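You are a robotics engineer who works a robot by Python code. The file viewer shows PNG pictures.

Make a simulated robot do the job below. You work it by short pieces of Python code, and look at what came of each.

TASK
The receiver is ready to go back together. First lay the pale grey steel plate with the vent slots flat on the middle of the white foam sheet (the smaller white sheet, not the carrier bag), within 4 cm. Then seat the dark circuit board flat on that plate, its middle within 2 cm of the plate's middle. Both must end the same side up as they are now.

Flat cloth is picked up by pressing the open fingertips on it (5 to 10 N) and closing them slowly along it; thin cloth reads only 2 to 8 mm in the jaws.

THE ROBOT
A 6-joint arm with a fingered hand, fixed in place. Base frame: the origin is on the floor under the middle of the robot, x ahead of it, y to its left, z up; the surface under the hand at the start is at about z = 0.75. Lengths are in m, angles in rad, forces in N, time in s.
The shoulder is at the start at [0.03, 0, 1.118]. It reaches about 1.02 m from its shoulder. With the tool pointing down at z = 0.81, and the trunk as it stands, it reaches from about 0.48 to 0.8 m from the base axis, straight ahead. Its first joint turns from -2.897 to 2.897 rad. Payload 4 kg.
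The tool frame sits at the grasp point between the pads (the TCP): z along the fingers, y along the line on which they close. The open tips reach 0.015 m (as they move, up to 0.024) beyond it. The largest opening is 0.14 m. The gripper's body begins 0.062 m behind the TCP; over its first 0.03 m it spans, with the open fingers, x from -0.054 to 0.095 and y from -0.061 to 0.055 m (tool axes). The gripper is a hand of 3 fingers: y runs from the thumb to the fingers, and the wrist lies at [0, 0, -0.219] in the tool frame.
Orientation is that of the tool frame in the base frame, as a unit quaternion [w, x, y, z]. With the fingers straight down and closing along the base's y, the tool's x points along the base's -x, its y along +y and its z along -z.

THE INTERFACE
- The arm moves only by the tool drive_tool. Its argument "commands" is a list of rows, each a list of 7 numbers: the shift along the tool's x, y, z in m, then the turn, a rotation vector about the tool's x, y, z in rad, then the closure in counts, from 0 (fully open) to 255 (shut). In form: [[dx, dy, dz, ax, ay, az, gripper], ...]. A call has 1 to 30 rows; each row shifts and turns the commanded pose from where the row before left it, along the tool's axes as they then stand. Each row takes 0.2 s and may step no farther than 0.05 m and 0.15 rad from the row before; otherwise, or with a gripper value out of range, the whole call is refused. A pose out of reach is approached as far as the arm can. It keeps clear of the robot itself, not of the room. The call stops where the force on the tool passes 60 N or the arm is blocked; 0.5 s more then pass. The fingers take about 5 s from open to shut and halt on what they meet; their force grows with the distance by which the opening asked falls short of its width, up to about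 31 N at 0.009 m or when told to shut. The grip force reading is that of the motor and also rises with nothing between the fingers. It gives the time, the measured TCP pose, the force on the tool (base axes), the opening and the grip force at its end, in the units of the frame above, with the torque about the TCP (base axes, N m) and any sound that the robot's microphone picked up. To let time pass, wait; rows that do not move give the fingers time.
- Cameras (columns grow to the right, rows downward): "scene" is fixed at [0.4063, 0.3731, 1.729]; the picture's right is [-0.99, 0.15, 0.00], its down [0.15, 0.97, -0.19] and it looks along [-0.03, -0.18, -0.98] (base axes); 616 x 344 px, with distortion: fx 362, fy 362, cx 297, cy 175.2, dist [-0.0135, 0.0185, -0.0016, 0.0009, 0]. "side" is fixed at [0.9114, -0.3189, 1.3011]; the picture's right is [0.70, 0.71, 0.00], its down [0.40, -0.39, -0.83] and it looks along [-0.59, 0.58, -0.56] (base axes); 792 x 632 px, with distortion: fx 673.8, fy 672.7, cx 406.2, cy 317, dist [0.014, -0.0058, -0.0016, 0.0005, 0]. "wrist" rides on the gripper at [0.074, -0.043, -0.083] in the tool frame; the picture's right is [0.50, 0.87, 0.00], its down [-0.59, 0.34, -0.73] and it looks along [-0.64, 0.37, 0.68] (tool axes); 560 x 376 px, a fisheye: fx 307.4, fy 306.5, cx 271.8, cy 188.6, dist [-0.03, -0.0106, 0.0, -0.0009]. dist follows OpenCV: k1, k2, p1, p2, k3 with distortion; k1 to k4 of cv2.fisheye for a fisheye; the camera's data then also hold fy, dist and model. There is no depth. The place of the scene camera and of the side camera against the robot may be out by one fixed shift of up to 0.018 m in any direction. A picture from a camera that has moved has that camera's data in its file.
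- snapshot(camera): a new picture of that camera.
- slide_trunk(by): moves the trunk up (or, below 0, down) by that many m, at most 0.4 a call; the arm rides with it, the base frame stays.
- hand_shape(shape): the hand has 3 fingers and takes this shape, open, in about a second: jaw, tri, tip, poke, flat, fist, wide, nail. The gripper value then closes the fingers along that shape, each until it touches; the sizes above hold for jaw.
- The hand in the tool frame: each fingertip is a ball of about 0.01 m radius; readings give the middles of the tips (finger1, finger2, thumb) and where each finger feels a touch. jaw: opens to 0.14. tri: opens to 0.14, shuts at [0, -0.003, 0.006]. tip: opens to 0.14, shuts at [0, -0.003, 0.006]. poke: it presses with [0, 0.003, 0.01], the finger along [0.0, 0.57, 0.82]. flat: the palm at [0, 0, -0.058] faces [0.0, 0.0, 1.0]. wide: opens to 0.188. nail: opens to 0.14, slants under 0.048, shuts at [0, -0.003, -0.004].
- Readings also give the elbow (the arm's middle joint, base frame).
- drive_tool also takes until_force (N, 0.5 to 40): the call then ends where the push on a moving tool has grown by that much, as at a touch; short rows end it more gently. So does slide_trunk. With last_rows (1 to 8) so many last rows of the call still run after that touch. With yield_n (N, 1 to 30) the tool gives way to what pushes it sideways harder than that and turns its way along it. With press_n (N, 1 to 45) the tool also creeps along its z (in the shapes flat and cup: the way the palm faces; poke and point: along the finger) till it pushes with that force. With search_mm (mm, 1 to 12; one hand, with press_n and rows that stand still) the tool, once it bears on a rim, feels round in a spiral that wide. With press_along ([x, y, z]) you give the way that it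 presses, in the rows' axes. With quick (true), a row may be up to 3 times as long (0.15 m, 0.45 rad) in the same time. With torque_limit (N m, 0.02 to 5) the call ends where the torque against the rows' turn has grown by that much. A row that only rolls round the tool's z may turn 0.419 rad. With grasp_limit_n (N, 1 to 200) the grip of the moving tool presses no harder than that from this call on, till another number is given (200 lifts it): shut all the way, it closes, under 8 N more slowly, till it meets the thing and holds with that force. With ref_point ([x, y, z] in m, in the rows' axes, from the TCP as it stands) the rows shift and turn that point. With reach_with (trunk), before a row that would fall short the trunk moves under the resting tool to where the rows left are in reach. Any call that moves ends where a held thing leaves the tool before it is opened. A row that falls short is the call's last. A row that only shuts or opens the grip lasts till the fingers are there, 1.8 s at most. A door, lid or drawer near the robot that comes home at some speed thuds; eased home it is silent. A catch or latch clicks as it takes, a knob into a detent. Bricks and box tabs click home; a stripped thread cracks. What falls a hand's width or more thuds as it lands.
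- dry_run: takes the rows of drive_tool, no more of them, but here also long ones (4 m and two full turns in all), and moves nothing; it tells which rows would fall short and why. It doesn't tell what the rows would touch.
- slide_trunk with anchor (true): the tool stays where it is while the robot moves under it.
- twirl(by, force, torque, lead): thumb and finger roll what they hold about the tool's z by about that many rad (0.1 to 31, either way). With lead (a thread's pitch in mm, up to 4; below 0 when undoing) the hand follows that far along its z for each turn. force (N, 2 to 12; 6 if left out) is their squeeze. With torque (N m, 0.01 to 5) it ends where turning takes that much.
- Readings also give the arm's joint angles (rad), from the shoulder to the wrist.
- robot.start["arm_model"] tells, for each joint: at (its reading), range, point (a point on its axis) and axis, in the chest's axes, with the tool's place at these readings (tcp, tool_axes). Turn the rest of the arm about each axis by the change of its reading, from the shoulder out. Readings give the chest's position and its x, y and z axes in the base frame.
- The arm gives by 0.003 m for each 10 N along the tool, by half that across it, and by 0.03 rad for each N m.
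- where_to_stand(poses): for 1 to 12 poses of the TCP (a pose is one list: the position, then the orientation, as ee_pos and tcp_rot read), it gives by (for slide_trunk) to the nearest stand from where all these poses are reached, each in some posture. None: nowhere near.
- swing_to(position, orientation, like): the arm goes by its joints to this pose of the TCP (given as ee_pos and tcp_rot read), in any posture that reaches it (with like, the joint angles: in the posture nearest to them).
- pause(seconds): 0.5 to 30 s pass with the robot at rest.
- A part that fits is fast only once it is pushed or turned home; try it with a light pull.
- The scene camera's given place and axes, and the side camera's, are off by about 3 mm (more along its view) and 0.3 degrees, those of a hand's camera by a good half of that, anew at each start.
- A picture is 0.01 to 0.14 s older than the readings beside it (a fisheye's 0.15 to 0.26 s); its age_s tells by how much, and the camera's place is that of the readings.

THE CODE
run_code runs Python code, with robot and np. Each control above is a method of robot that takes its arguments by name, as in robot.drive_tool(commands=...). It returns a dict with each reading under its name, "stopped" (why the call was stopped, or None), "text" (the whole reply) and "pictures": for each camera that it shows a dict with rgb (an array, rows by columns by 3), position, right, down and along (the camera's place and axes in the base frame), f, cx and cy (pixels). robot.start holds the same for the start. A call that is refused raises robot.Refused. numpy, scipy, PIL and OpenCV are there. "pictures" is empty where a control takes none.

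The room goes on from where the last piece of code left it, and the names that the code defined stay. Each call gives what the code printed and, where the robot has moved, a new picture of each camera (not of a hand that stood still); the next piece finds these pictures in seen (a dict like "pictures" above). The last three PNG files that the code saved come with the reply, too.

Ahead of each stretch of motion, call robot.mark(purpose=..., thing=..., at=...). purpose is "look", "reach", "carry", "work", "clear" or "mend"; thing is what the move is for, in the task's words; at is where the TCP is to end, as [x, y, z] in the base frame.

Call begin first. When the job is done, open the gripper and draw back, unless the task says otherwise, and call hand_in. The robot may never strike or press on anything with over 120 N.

Request:
begin()

```text
The code runs in /workdir/runs/start0.
t: 0.0
ee_pos: [0.2803, 0.3597, 0.9815]
tcp_rot: [0.0, 0.0, 1.0, 0.0]
force: [0.5, -0.1, 0.5]
wrist_torque: [0.02, 0.01, -0.01]
gripper_width: 0.1401
grip_force: 0.1
shape: jaw
fingertips: [[0.0705, 0.0393, 0.0057], [-0.07, 0.0397, 0.0066], [0.0002, -0.0797, 0.0056]]
joint angles: [-0.962, 0.351, 0.0, 2.45, 0.0, 1.571, -0.609]
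elbow: [0.0998, 0.102, 1.4592]
trunk travel left (down, up): [-0.117, 0.473]
chest position: [-0.0002, 0.0006, 1.1191]
chest axes: [[1.0, 0.0004, -0.0001], [-0.0004, 1.0, -0.0002], [0.0001, 0.0002, 1.0]]
at 0 s; pictures: scene, wrist, side
```

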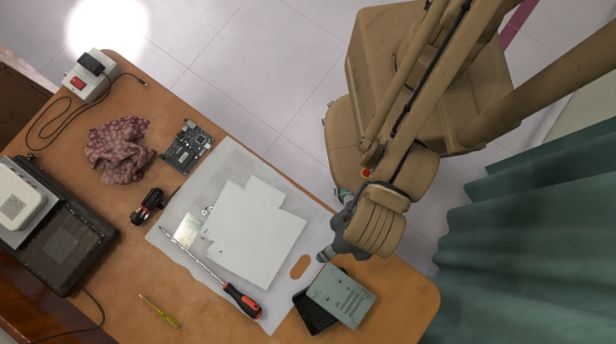

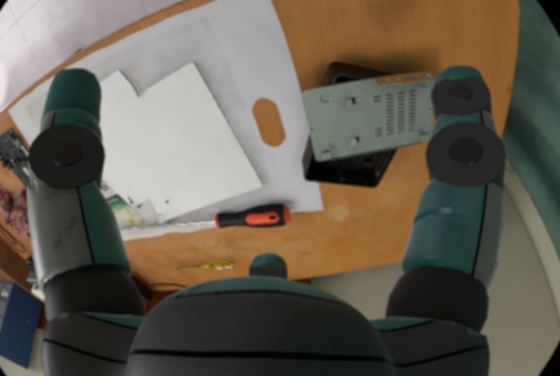

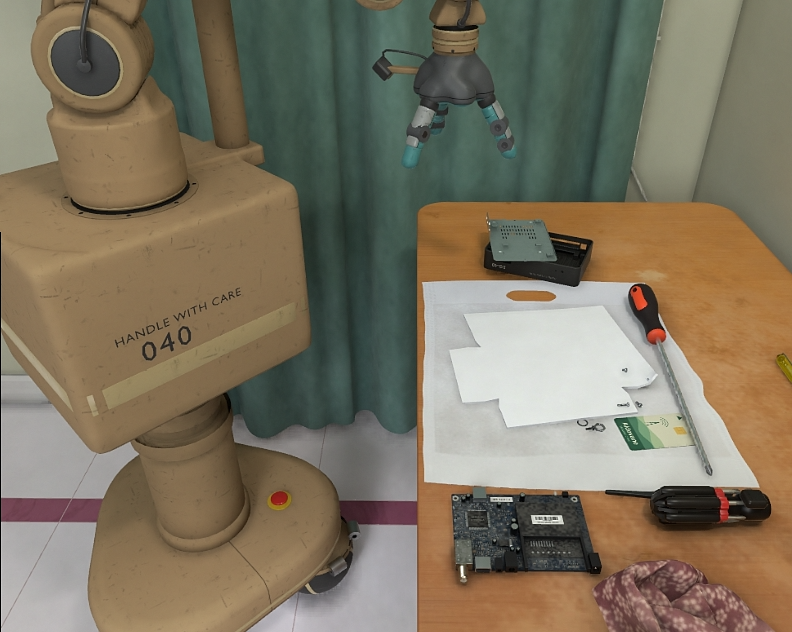

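```python
import cv2, json
from PIL import Image
S=robot.start
print(S.keys())
for k,v in S.items():
    if k not in('pictures','text'): print(k,v)
P=S['pictures']
for k,p in P.items():
    print(k,{a:b for a,b in p.items() if a!='rgb'})
def crop(p,box,sc,name):
    im=Image.fromarray(p['rgb']).crop(box)
    im=im.resize((im.width*sc,im.height*sc),Image.BICUBIC); im.save(name)
crop(P['side'],(460,190,620,310),7,'a.png')
crop(P['side'],(430,470,620,600),6,'b.png')
crop(P['scene'],(270,240,400,344),8,'c.png')
```

```text
dict_keys(['stopped', 'text', 't', 'ee_pos', 'tcp_rot', 'force', 'wrist_torque', 'gripper_width', 'grip_force', 'shape', 'fingertips', 'joint angles', 'elbow', 'trunk travel left (down, up)', 'chest position', 'chest axes', 'pictures', 'arm_model'])
stopped None
t 0.0
ee_pos [0.2803, 0.3597, 0.9815]
tcp_rot [0.0, 0.0, 1.0, 0.0]
force [0.5, -0.1, 0.5]
wrist_torque [0.02, 0.01, -0.01]
gripper_width 0.1401
grip_force 0.1
shape jaw
fingertips [[0.0705, 0.0393, 0.0057], [-0.07, 0.0397, 0.0066], [0.0002, -0.0797, 0.0056]]
joint angles [-0.962, 0.351, 0.0, 2.45, 0.0, 1.571, -0.609]
elbow [0.0998, 0.102, 1.4592]
trunk travel left (down, up) [-0.117, 0.473]
chest position [-0.0002, 0.0006, 1.1191]
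chest axes [[1.0, 0.0004, -0.0001], [-0.0004, 1.0, -0.0002], [0.0001, 0.0002, 1.0]]
arm_model {'at': [-0.96203, 0.35029, 0.0, 2.45079, 0.0, 1.5708, -0.60912], 'range': [[-2.86234, 2.86234], [-0.90757, 1.46608], [0.0, 0.0], [0.48869, 2.9147], [-2.86234, 2.86234], [-2.00713, 2.00713], [-3.00197, 3.00197]], 'point': [[0.0299, -0.0002, -0.1654], [0.0299, -0.0002, 0.0003], [0.0513, 0.0305, 0.1028], [0.1012, 0.1022, 0.3422], [0.2237, 0.2778, 0.0832], [0.2809, 0.3599, 0.0833], [0.2809, 0.3599, 0.0183]], 'axis': [[0.0001, 0.0002, -1.0], [0.0, 0.0, 0.0], [0.0, 0.0, 0.0], [0.0, 0.0, 0.0], [0.5718, 0.8204, 0.0002], [-0.8204, 0.5718, 0.0], [0.0002, 0.0002, -1.0]], 'slides': [False, False, False, False, False, False, False], 'tcp': [0.2809, 0.3599, -0.1358], 'tool_axes': [[-1.0, -0.0004, -0.0002], [-0.0004, 1.0, 0.0002], [0.0002, 0.0002, -1.0]]}
scene {'position': array([0.4063, 0.3731, 1.729 ]), 'right': array([-0.989 ,  0.1482,  0.    ]), 'down': array([ 0.1456,  0.9717, -0.1859]), 'along': array([-0.0275, -0.1838, -0.9826]), 'f': 362.0, 'cx': 297.0, 'cy': 175.2, 'fy': 362.0, 'dist': array([-0.0135,  0.0185, -0.0016,  0.0009,  0.    ]), 'model': 'radial', 'age_s': 0.04}
wrist {'position': array([0.2067, 0.3176, 1.0643]), 'right': array([-5.002e-01,  8.659e-01,  6.000e-04]), 'down': array([0.5879, 0.3391, 0.7344]), 'along': array([ 0.6358,  0.3678, -0.6787]), 'f': 307.4, 'cx': 271.8, 'cy': 188.6, 'fy': 306.5, 'dist': array([-0.03  , -0.0106,  0.    , -0.0009]), 'model': 'fisheye', 'age_s': 0.196}
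side {'position': array([ 0.9114, -0.3189,  1.3011]), 'right': array([0.7002, 0.714 , 0.    ]), 'down': array([ 0.3974, -0.3898, -0.8307]), 'along': array([-0.5931,  0.5817, -0.5567]), 'f': 673.8, 'cx': 406.2, 'cy': 317.0, 'fy': 672.7, 'dist': array([ 0.014 , -0.0058, -0.0016,  0.0005,  0.    ]), 'model': 'radial', 'age_s': 0.035}
at 0 s; pictures: a.png, b.png, c.png
```

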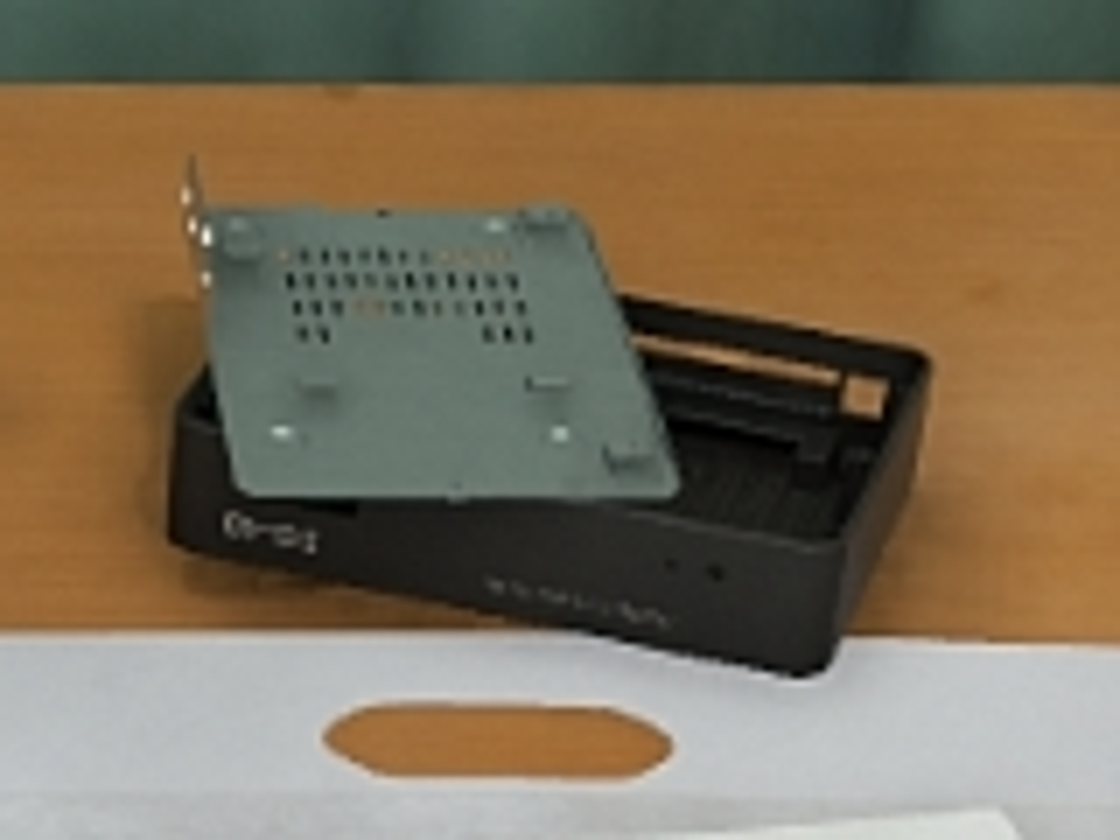

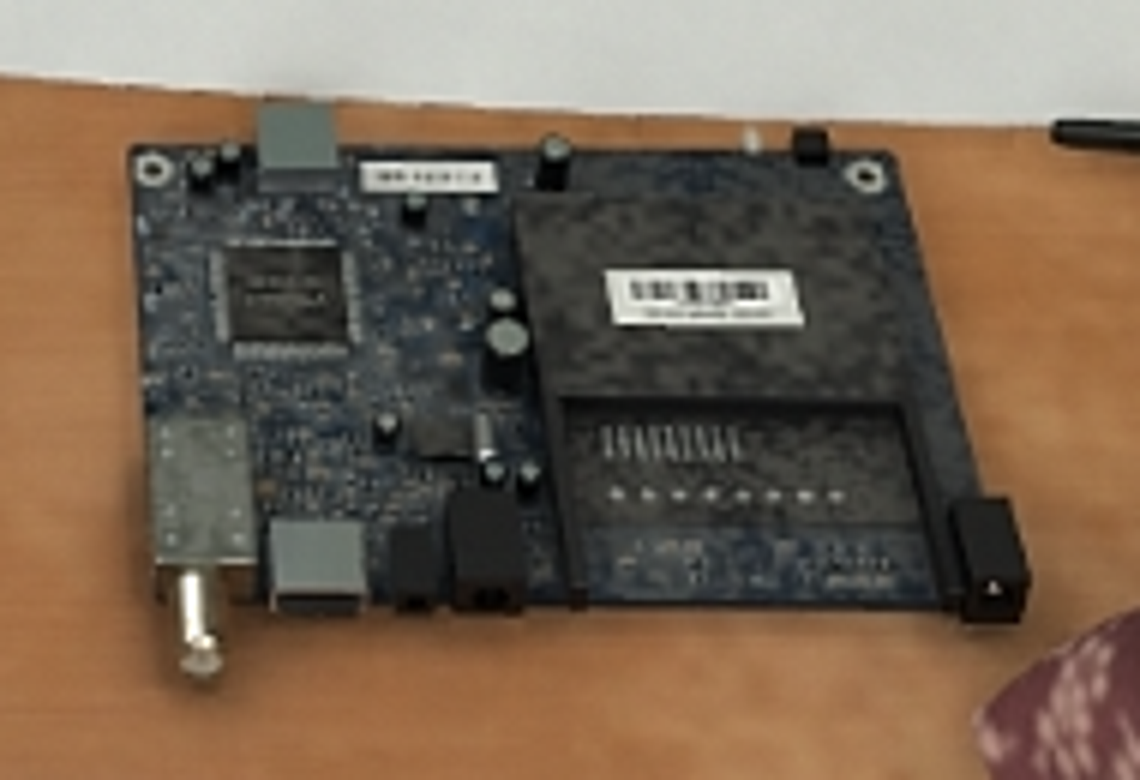

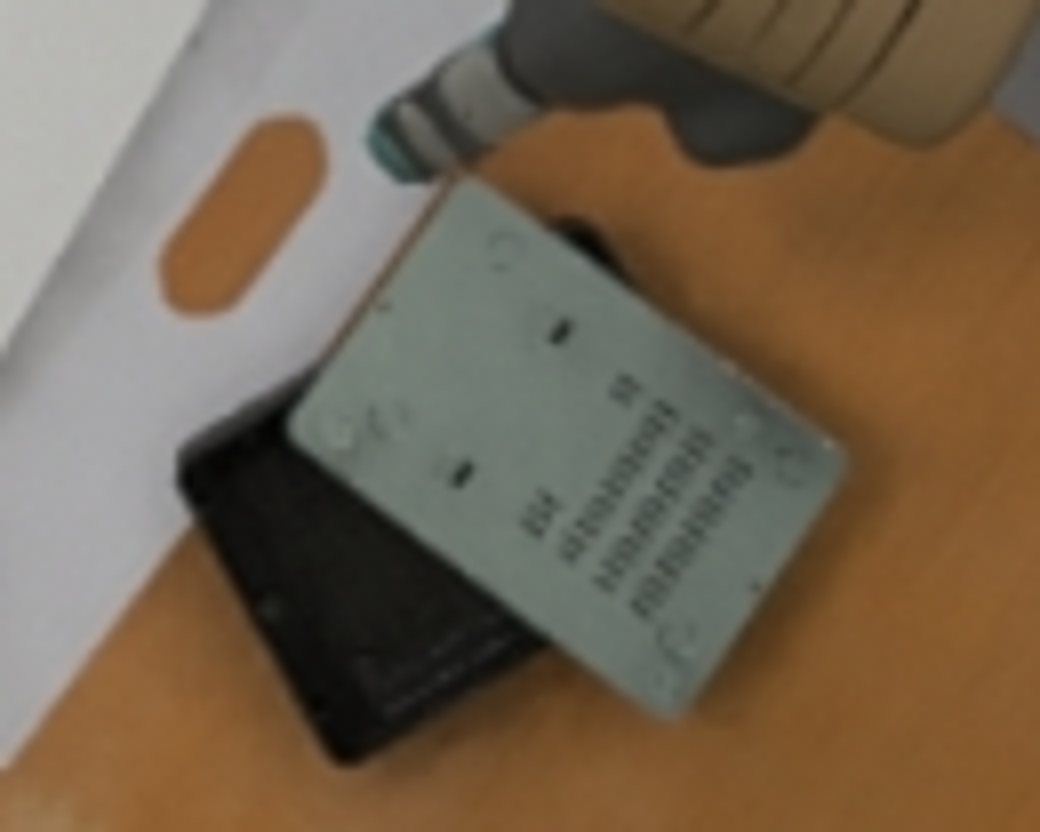

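```python
crop(P['wrist'],(285,45,455,200),7,'a.png')
crop(P['scene'],(140,105,230,190),11,'b.png')
crop(P['scene'],(160,160,330,310),7,'c.png')
```

```text
at 0 s; pictures: a.png, b.png, c.png
```

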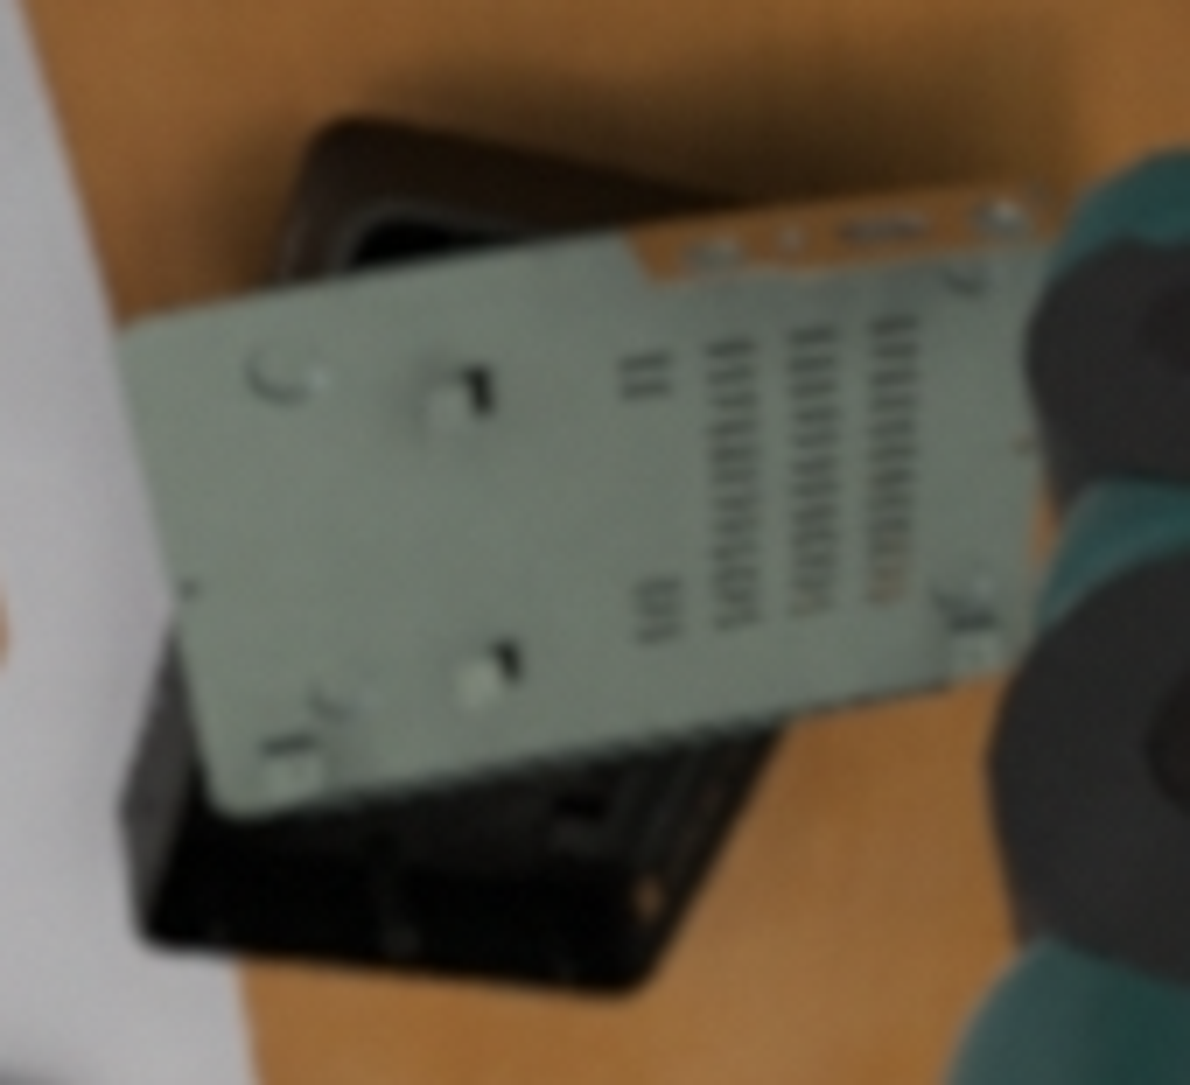

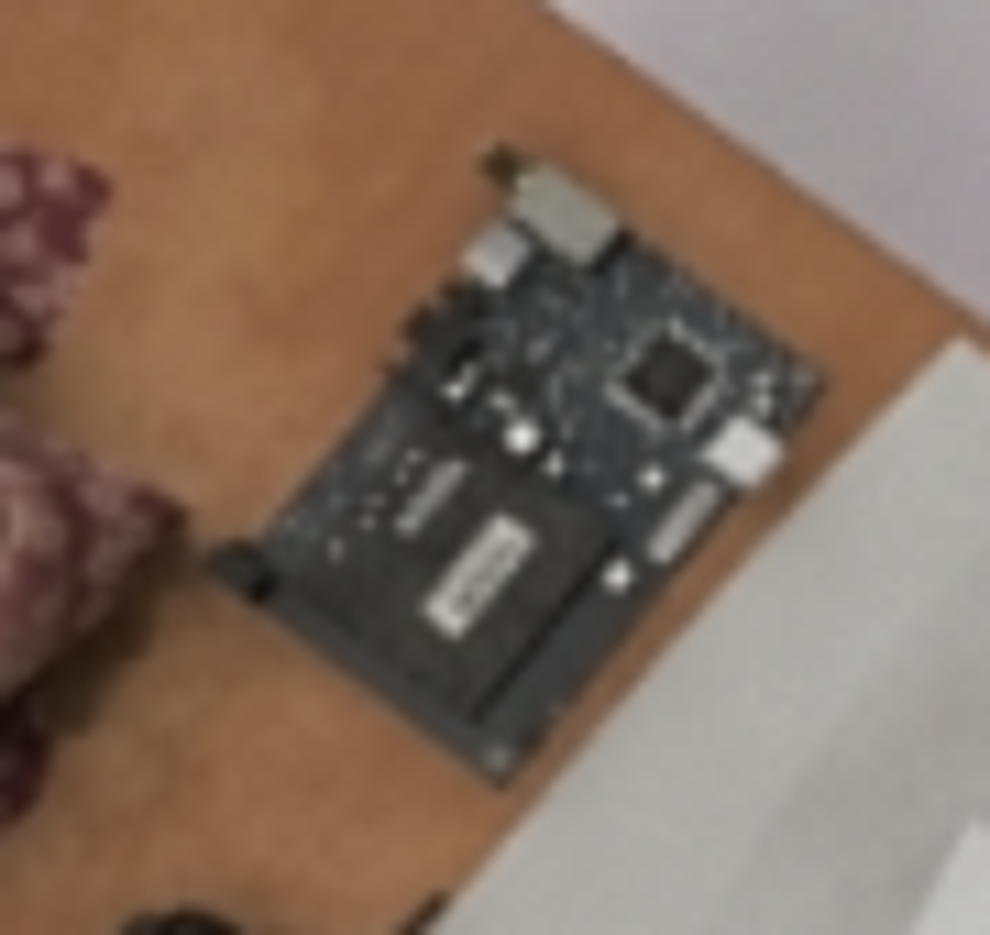

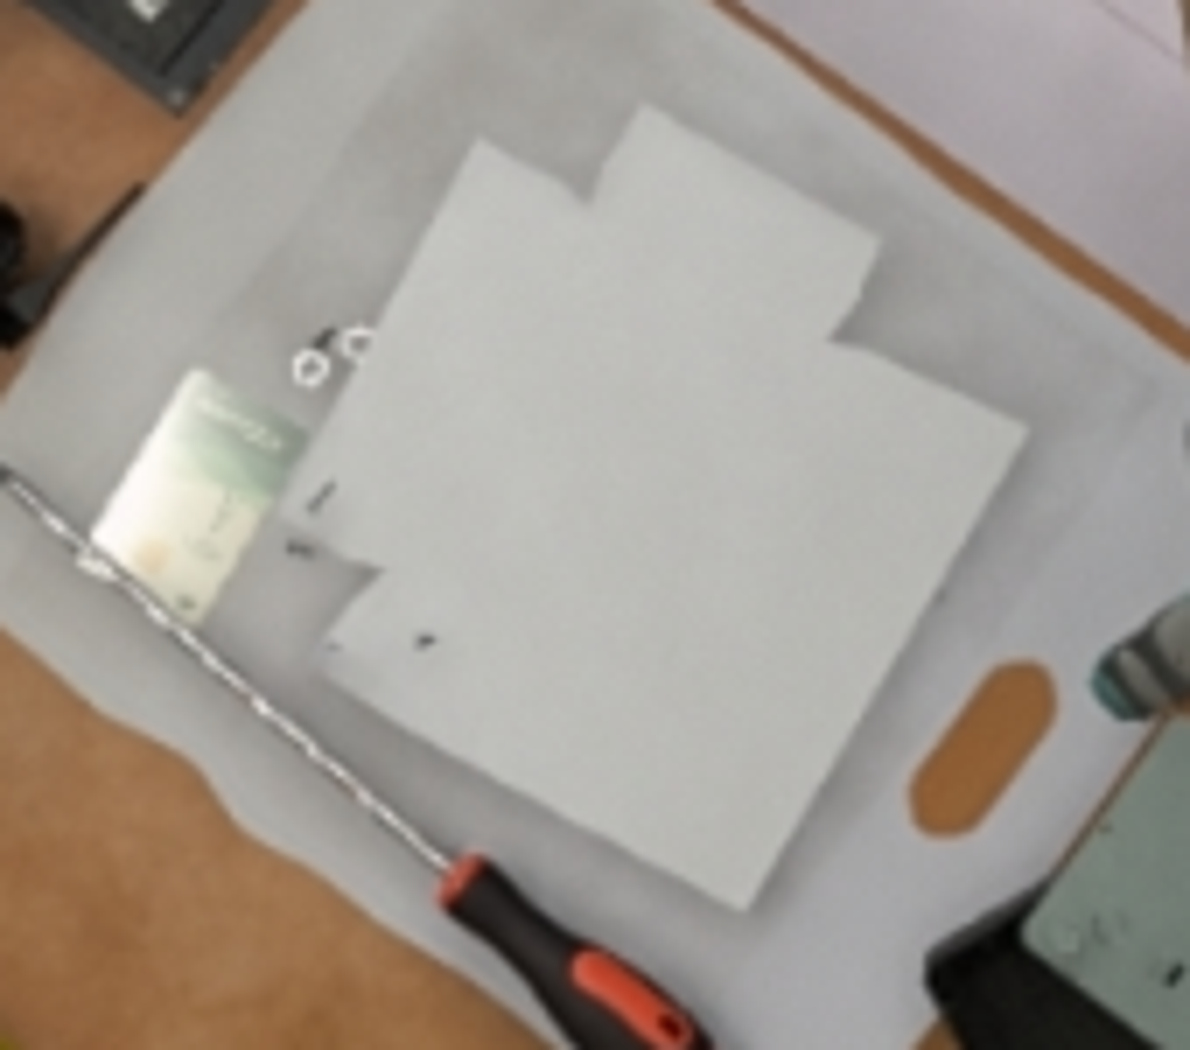

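```python
from scipy.spatial.transform import Rotation as Rot
from scipy.optimize import least_squares
np.set_printoptions(precision=4,suppress=True,linewidth=150)
def Kof(p): return np.array([[p['f'],0,p['cx']],[0,p['fy'],p['cy']],[0,0,1.]])
def Rof(p): return np.array([p['right'],p['down'],p['along']])
def ray(p,uv):
    a=np.array(uv,float).reshape(1,1,2)
    if p['model']=='fisheye': n=cv2.fisheye.undistortPoints(a,Kof(p),np.array(p['dist'],float))
    else: n=cv2.undistortPoints(a,Kof(p),np.array(p['dist'],float))
    d=Rof(p).T@np.array([n[0,0,0],n[0,0,1],1]); return d/np.linalg.norm(d)
def proj(p,X):
    X=np.atleast_2d(np.array(X,float)); c=(X-p['position'])@Rof(p).T
    if p['model']=='fisheye': u,_=cv2.fisheye.projectPoints(c.reshape(-1,1,3),np.zeros(3),np.zeros(3),Kof(p),np.array(p['dist'],float))
    else: u,_=cv2.projectPoints(c.reshape(-1,1,3),np.zeros(3),np.zeros(3),Kof(p),np.array(p['dist'],float))
    return u.reshape(-1,2)
def onz(p,uv,z):
    d=ray(p,uv); return p['position']+d*(z-p['position'][2])/d[2]
def tri(obs):
    A=np.zeros((3,3));b=np.zeros(3)
    for p,uv in obs:
        d=ray(p,uv);M=np.eye(3)-np.outer(d,d);A+=M;b+=M@p['position']
    X=np.linalg.solve(A,b)
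    return X,[round(float(np.linalg.norm(np.cross(X-p['position'],ray(p,uv)))),4) for p,uv in obs]
def U(box,sc,x,y): return (box[0]+(x+.5)/sc-.5,box[1]+(y+.5)/sc-.5)
sA=lambda x,y:U((460,190),7,x,y); sB=lambda x,y:U((430,470),6,x,y); cC=lambda x,y:U((270,240),8,x,y)
wA=lambda x,y:U((285,45),7,x,y); cB=lambda x,y:U((140,105),11,x,y); cF=lambda x,y:U((160,160),7,x,y)
crop(P['side'],(430,280,690,440),5,'a.png')
crop(P['wrist'],(90,50,330,240),5,'b.png')
crop(P['side'],(360,40,540,180),6,'c.png')
def Rq(q): return Rot.from_quat([q[1],q[2],q[3],q[0]]).as_matrix()
tips=np.array(S['ee_pos'])+np.array(S['fingertips'])@Rq(S['tcp_rot']).T
print(tips, (proj(P['side'],tips)-[360,40]+.5)*6, (proj(P['scene'],tips)-[270,240]+.5)*8, proj(P['wrist'],tips))
```

```text
[[0.2098 0.399  0.9758]
 [0.3503 0.3994 0.9749]
 [0.2801 0.28   0.9759]] [[365.4718 514.9964]
 [801.7337 658.0119]
 [215.7097 706.7184]] [[ 994.0422   18.3637]
 [ 452.5861  103.2847]
 [ 642.6901 -395.8759]] [[459.7726  91.8172]
 [270.0647 265.1043]
 [ 83.7412  95.2341]]
at 0 s; pictures: a.png, b.png, c.png
```

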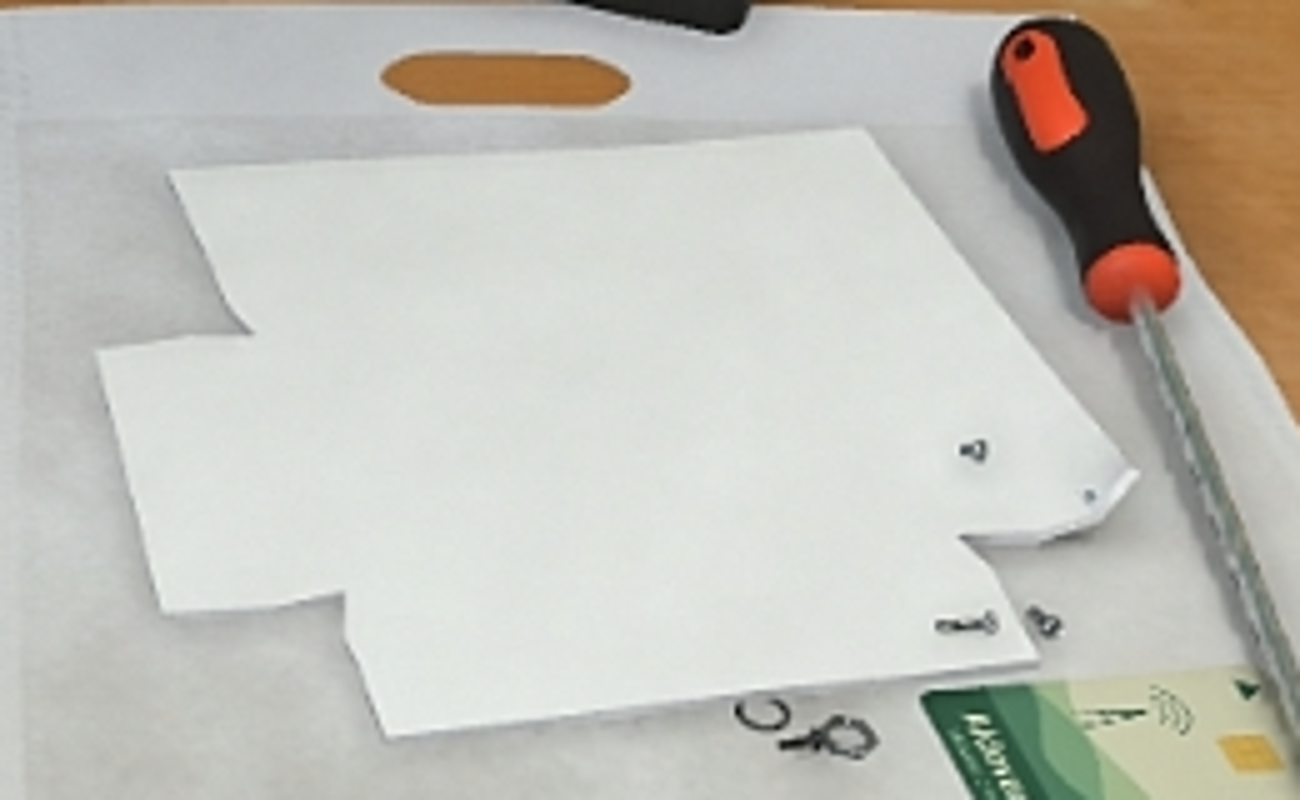

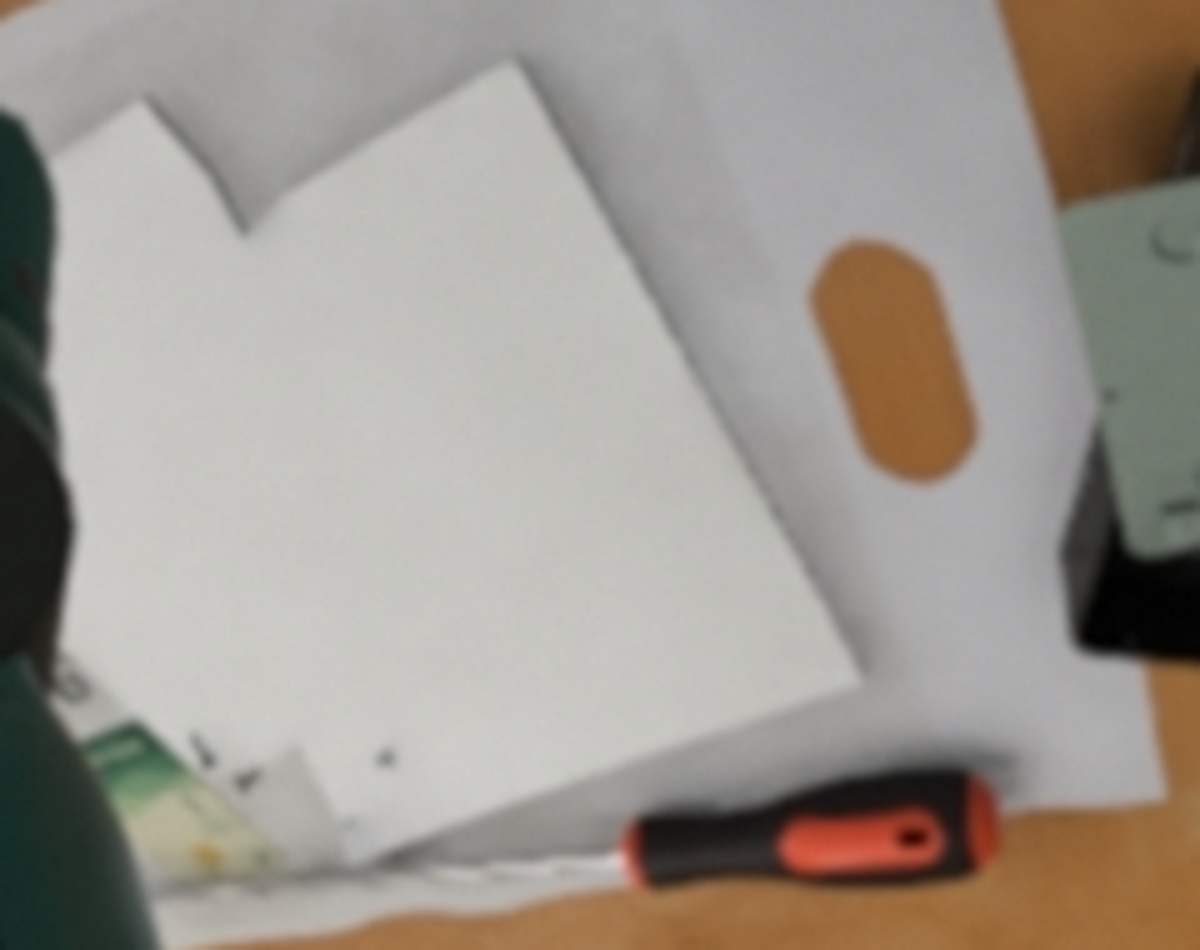

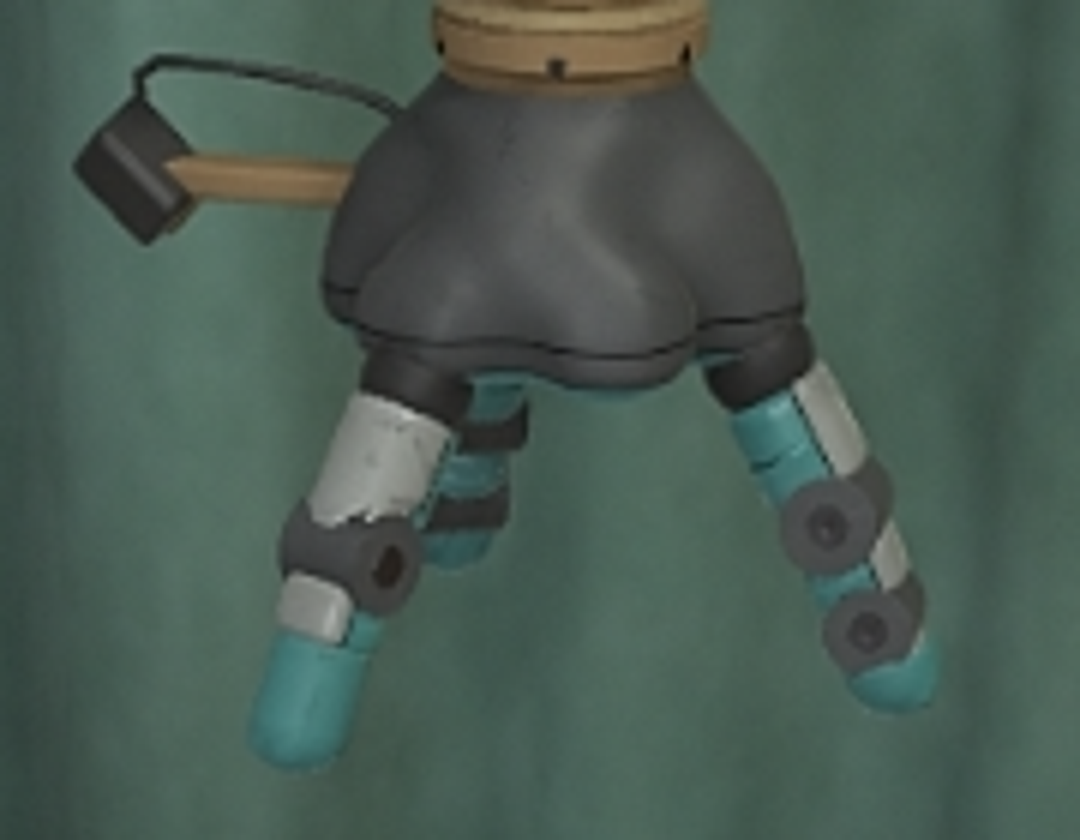

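```python
sF=lambda x,y:U((430,280),5,x,y); wF=lambda x,y:U((90,50),5,x,y); sH=lambda x,y:U((360,40),6,x,y)
cams={'side':P['side'],'scene':P['scene'],'w0':P['wrist']}
OBS={
'f1':{'side':sF(168,172),'scene':cF(1030,428),'w0':wF(516,58)},
'f2':{'side':sF(864,127),'scene':cF(745,912),'w0':wF(863,681)},
'f3':{'side':sF(254,334),'scene':cF(831,340),'w0':wF(245,237)},
'f4':{'side':sF(96,351),'scene':cF(881,240),'w0':wF(143,97)},
'f5':{'side':sF(163,612),'scene':cF(643,101)},
'f6':{'side':sF(345,591),'scene':cF(587,206)},
'f7':{'side':sF(387,738),'scene':cF(480,136)},
'f9':{'side':sF(958,535),'scene':cF(385,568),'w0':wF(298,744)},
'screw':{'side':sF(975,450),'scene':cF(426,640),'w0':wF(387,757)},
'hole':{'side':sF(506,80),'scene':cF(982,748),'w0':wF(894,361)},
'sdhole':{'side':sF(1023,48),'scene':cF(669,1025),'w0':wF(911,836)},
'pA':{'side':sA(238,497),'scene':cC(461,170),'w0':wA(112,328)},
'pB':{'side':sA(685,497),'scene':cC(280,430),'w0':wA(218,826)},
'pC':{'side':sA(577,208),'scene':cC(670,728)},
'pD':{'side':sA(200,208),'scene':cC(855,460)},
'n1':{'side':sA(458,490),'scene':cC(383,306),'w0':wA(190,588)},
'n2':{'side':sA(383,213),'scene':cC(755,586),'w0':wA(1022,444)},
'bh1':{'side':sB(152,169),'scene':cB(803,380)},
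'bh2':{'side':sB(866,176),'scene':cB(497,757)},
'blab':{'side':sB(704,297),'scene':cB(478,576)},
'bchip':{'side':sB(286,294),'scene':cB(668,376)},
'bcap':{'side':sB(507,337),'scene':cB(521,436)},
}
KN=[('side',tips[0],sH(450,527)),('side',tips[1],sH(894,667)),('side',tips[2],sH(299,722)),('scene',tips[1],cC(408,140))]
def adj(p,dp,dr):
    q=dict(p);R=Rot.from_rotvec(dr).as_matrix()
    q['position']=p['position']+dp
    for k in('right','down','along'):q[k]=R@p[k]
    return q
def adjw(p,x):
    Rc=Rof(p).T
    return adj(p,Rc@x[15:18],Rc@x[18:21])
def mk(x):
    C={'side':adj(cams['side'],x[:3]+x[3:6],x[6:9]),'scene':adj(cams['scene'],x[:3]+x[9:12],x[12:15])}
    for k in cams:
        if k[0]=='w': C[k]=adjw(cams[k],x)
    return C
def BA(extra=None):
    names=list(OBS)
    X0=np.array([tri([(cams[c],uv) for c,uv in OBS[n].items()])[0] for n in names])
    sig=np.array([.012]*3+[.0025]*3+[.004]*3+[.0025]*3+[.004]*3+[.0015]*3+[.0025]*3)
    def res(v):
        x=v[:21];X=v[21:].reshape(-1,3);C=mk(x);r=list(x/sig)
        for n,Xi in zip(names,X):
            for c,uv in OBS[n].items(): r+=list((proj(C[c],Xi)[0]-uv)/.5)
        for c,Xi,uv in KN: r+=list((proj(C[c],Xi)[0]-uv)/.9)
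        if extra: r+=extra(dict(zip(names,X)))
        return np.array(r)
    o=least_squares(res,np.r_[np.zeros(21),X0.ravel()],loss='soft_l1')
    x=o.x[:21];X=dict(zip(names,o.x[21:].reshape(-1,3)))
    print('cost',o.cost,x.reshape(-1,3))
    C=mk(x)
    for n in names: print(n,X[n],[np.round(proj(C[c],X[n])[0]-uv,1).tolist() for c,uv in OBS[n].items()])
    return x,C,X
xc,C,X=BA()
```

```text
cost 15.01295798781682 [[-0.0156 -0.0068  0.0031]
 [-0.0011 -0.0001 -0.001 ]
 [-0.0036  0.0022  0.0025]
 [ 0.0006 -0.0002  0.0012]
 [-0.0014 -0.0047 -0.0027]
 [ 0.0002 -0.0011  0.0013]
 [-0.      0.0016 -0.0004]]
f1 [0.3613 0.3087 0.7543] [[0.0, -0.0], [-0.1, -0.0], [0.0, -0.1]]
f2 [0.4939 0.469  0.7578] [[-0.1, 0.1], [-0.2, -0.2], [0.2, 0.1]]
f3 [0.4327 0.2638 0.7559] [[0.1, -0.1], [-0.4, 0.0], [-0.0, -0.2]]
f4 [0.4066 0.2279 0.7548] [[-0.2, 0.1], [0.1, -0.1], [0.1, 0.2]]
f5 [0.4919 0.1599 0.7558] [[-0.1, -0.0], [-0.1, 0.1]]
f6 [0.5184 0.1976 0.756 ] [[0.0, 0.0], [0.0, -0.0]]
f7 [0.5579 0.1644 0.7551] [[-0.2, -0.0], [-0.4, 0.3]]
f9 [0.6127 0.3242 0.7561] [[0.1, -0.1], [-0.3, -0.0], [0.0, -0.3]]
screw [0.5993 0.3532 0.7594] [[-0.1, 0.0], [-0.2, -0.1], [0.1, 0.1]]
hole [0.3969 0.424  0.7505] [[-0.4, 0.4], [0.2, -0.3], [0.2, 0.7]]
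sdhole [0.5224 0.5013 0.7835] [[-0.1, 0.2], [0.2, -0.1], [0.1, 0.3]]
pA [0.3246 0.4201 0.7859] [[0.3, -0.1], [0.7, 0.3], [-0.3, -0.1]]
pB [0.396  0.4894 0.7877] [[0.4, -0.6], [-0.1, 0.1], [-0.2, -0.7]]
pC [0.2896 0.5943 0.786 ] [[0.3, 0.0], [0.3, -0.3]]
pD [0.2213 0.5272 0.7857] [[-0.8, -0.0], [-0.8, 0.9]]
n1 [0.3576 0.4568 0.7864] [[0.2, -0.2], [0.0, -0.0], [-0.1, -0.2]]
n2 [0.2565 0.5578 0.7857] [[-0.1, 0.1], [0.1, 0.0], [-0.0, 0.1]]
bh1 [0.5865 0.0429 0.7543] [[0.1, 0.0], [0.2, -0.2]]
bh2 [0.674  0.1297 0.7546] [[-0.0, -0.0], [-0.0, 0.0]]
blab [0.6724 0.0839 0.7606] [[0.0, 0.0], [0.1, -0.1]]
bchip [0.6211 0.0379 0.7559] [[-0.0, -0.0], [-0.1, 0.1]]
bcap [0.6568 0.0507 0.7654] [[0.0, 0.0], [0.1, -0.1]]
at 0 s; pictures: none, as the robot has not moved
```

```python
def ortho(p,c,ang,z,half=0.11,res=0.0004,grid=0.02):
    n=int(2*half/res); g=(np.arange(n)+.5)*res-half
    e1=np.array([np.cos(ang),np.sin(ang)]);e2=np.array([-e1[1],e1[0]])
    A,B=np.meshgrid(g,-g)
    XY=np.array(c[:2])+A[...,None]*e1+B[...,None]*e2
    Xw=np.concatenate([XY,np.full((n,n,1),z)],-1).reshape(-1,3)
    uv=proj(p,Xw).reshape(n,n,2).astype(np.float32)
    im=cv2.remap(np.ascontiguousarray(p['rgb']),uv[...,0],uv[...,1],cv2.INTER_CUBIC)
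    im=(255*(im/255.)**0.7).astype(np.uint8)
    if grid:
        o=im.copy()
        for t in np.arange(-int(half/grid),int(half/grid)+1)*grid:
            k=int(round((t+half)/res))
            cv2.line(o,(k,0),(k,n),(255,255,0),1);cv2.line(o,(0,k),(n,k),(255,255,0),1)
        im=cv2.addWeighted(im,.75,o,.25,0)
        for t in np.arange(-int(half/grid),int(half/grid)+1)*grid:
            k=int(round((t+half)/res))
            cv2.putText(im,'%d'%round(t*1000),(k+1,10),0,.35,(0,0,255),1);cv2.putText(im,'%d'%round(-t*1000),(0,k-1),0,.35,(0,0,255),1)
    return im
pc=np.mean([X[k] for k in('pA','pB','pC','pD')],0)
d=(X['pC']+X['pD']-X['pA']-X['pB'])/2; pang=np.arctan2(d[1],d[0]); print(pc,np.degrees(pang),np.linalg.norm(d))
Image.fromarray(np.hstack([ortho(C[k],pc,pang,0.786) for k in('scene','side','w0')])).save('a.png')
d=X['bh2']-X['bh1'];bang=np.arctan2(d[1],d[0]);print(np.degrees(bang),np.linalg.norm(d))
bc=np.array([0.660,0.057,0.754])
Image.fromarray(np.hstack([ortho(C[k],bc,bang,0.7543,half=.13,res=.00033) for k in('scene','side')])).save('b.png')
fp=[(1030,428),(745,912),(312,668),(385,568),(272,520),(480,136),(587,206),(643,101),(881,240),(831,340)]
F=np.array([onz(C['scene'],cF(*u),0.755)[:2] for u in fp]);M=cv2.moments((F*1000).astype(np.float32));fc=np.array([M['m10'],M['m01']])/M['m00']/1000
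print(fc,cv2.minAreaRect((F*1000).astype(np.float32)))
d=X['f2']-X['f1'];fang=np.arctan2(d[1],d[0]);print(np.degrees(fang))
Image.fromarray(np.hstack([ortho(C[k],fc,fang,0.755,half=.18,res=.0005) for k in('scene','side')])).save('c.png')
```

```text
[0.3079 0.5077 0.7863] 134.66935554289861 0.14907992434129558
44.72312946128221 0.1232638404699306
[0.5122 0.3089] ((513.0423583984375, 302.8462219238281), (249.5648651123047, 243.57696533203125), 50.91975021362305)
50.39545363066378
at 0 s; pictures: a.png, b.png, c.png
```

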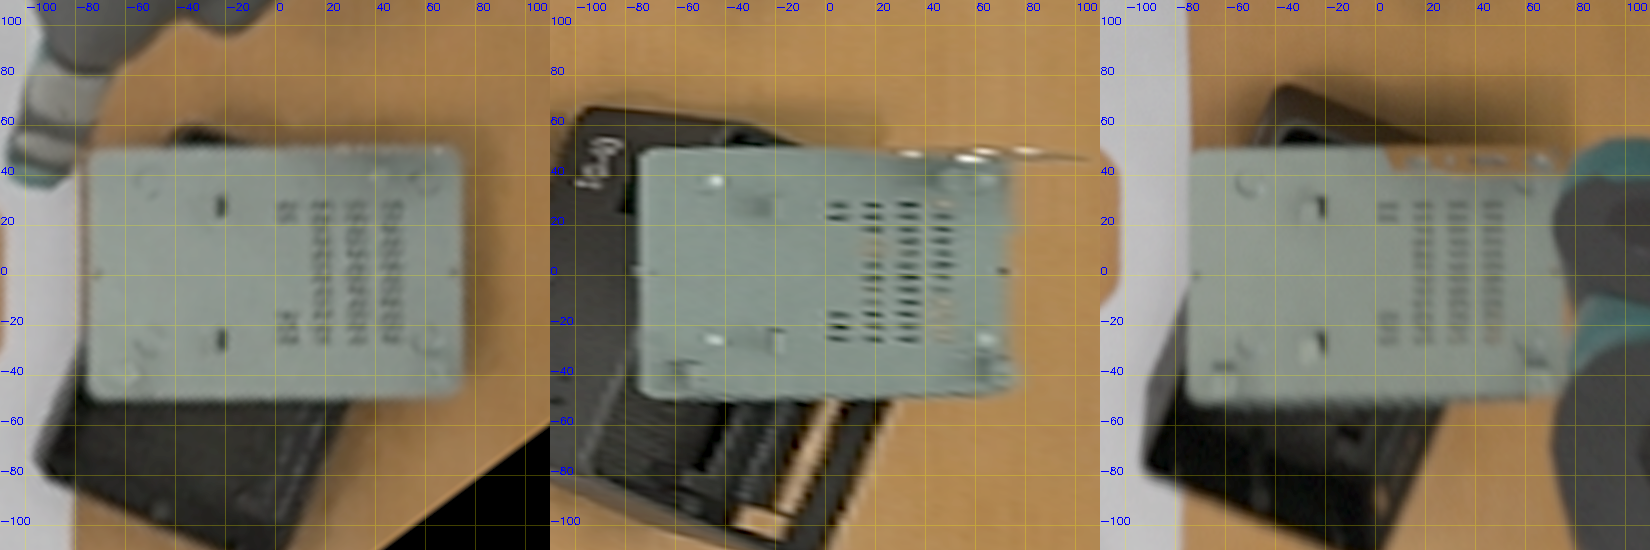

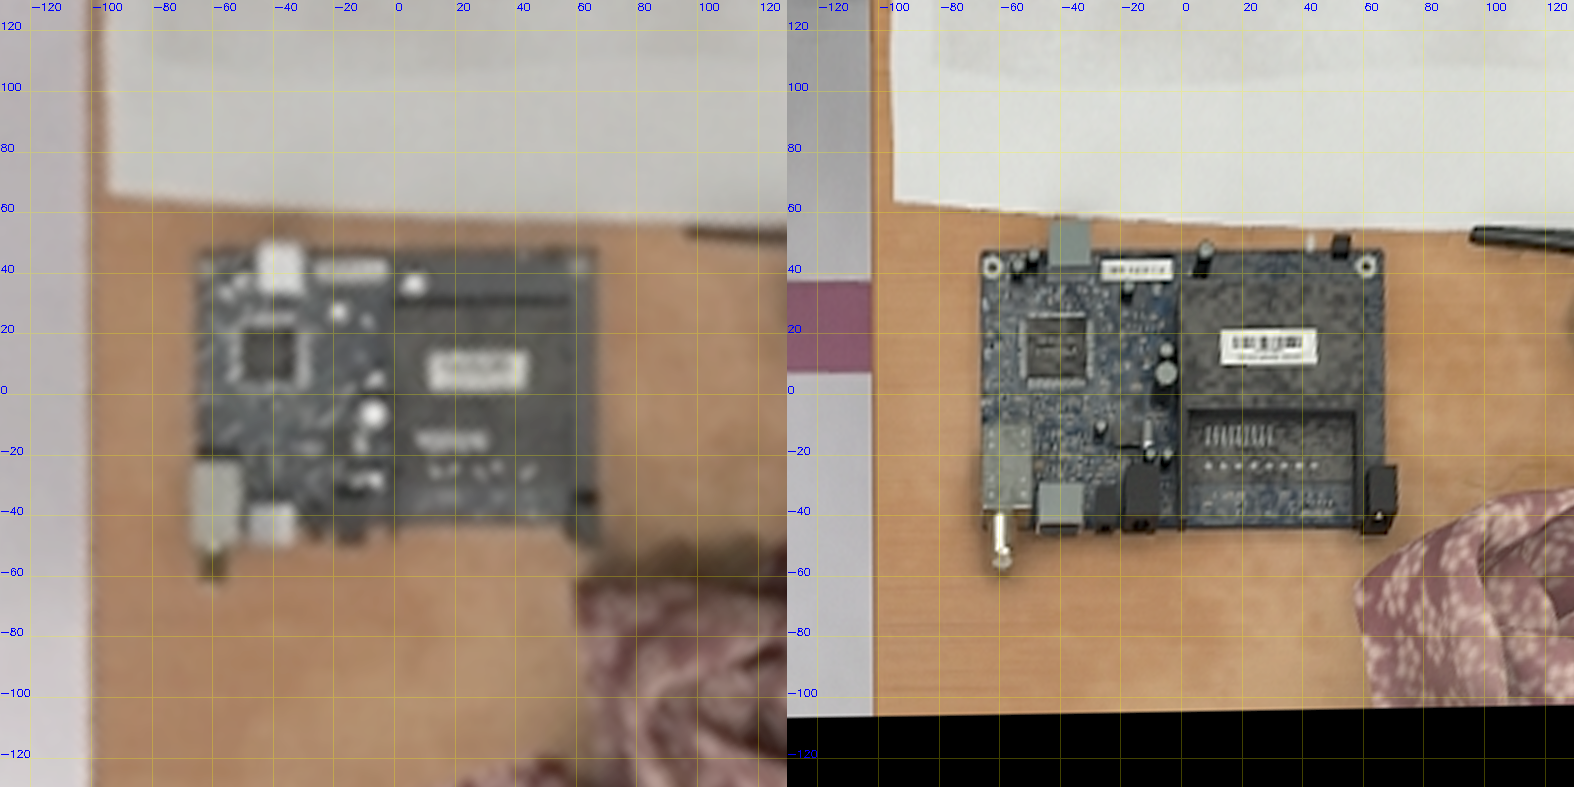

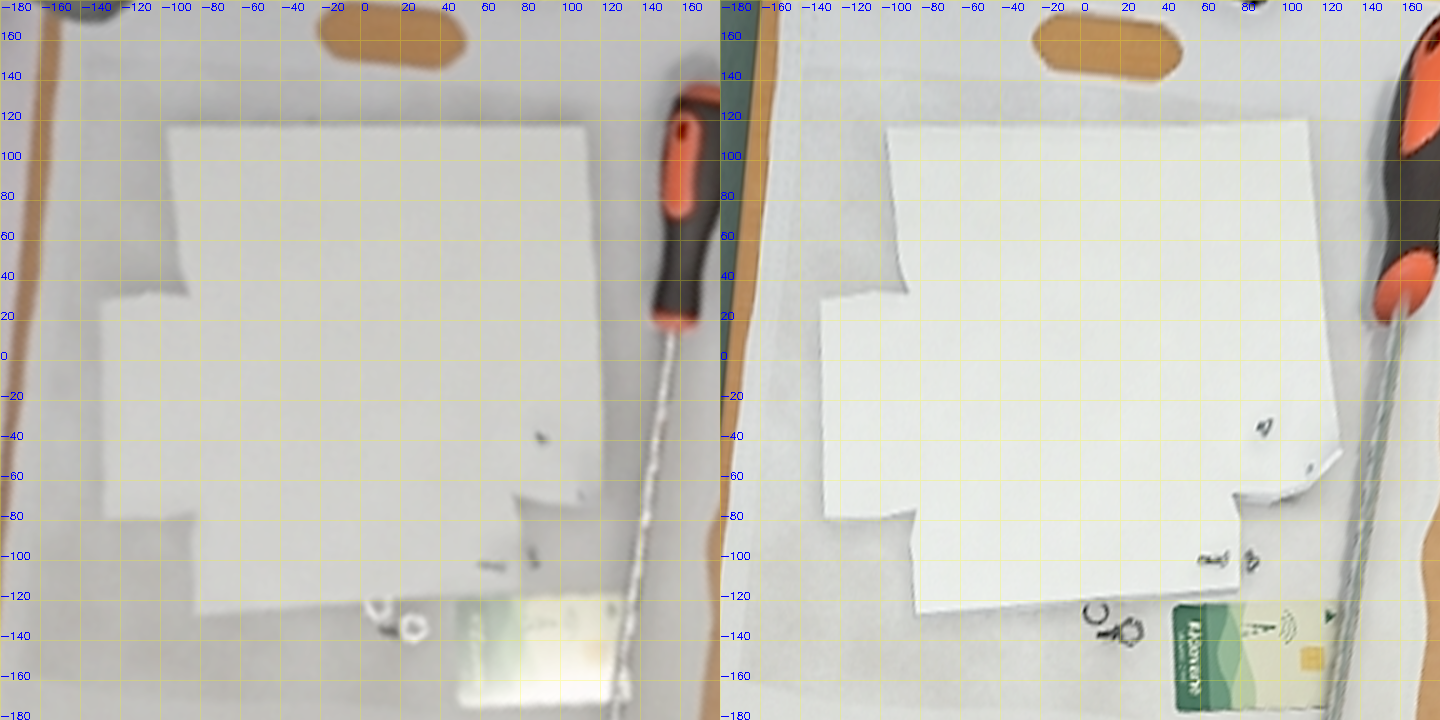

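```python
def cropc(p,box,sc,name,lo=1,hi=99):
    a=p['rgb'][box[1]:box[3],box[0]:box[2]].astype(float)
    l,h=np.percentile(a,[lo,hi]);a=np.clip((a-l)/(h-l),0,1)*255
    im=Image.fromarray(a.astype(np.uint8));im.resize((im.width*sc,im.height*sc),Image.LANCZOS).save(name)
cropc(P['side'],(478,205,562,268),14,'a.png')
cropc(P['wrist'],(360,60,445,150),12,'b.png')
cropc(P['scene'],(325,258,382,335),14,'c.png')
```

```text
at 0 s; pictures: a.png, b.png, c.png
```

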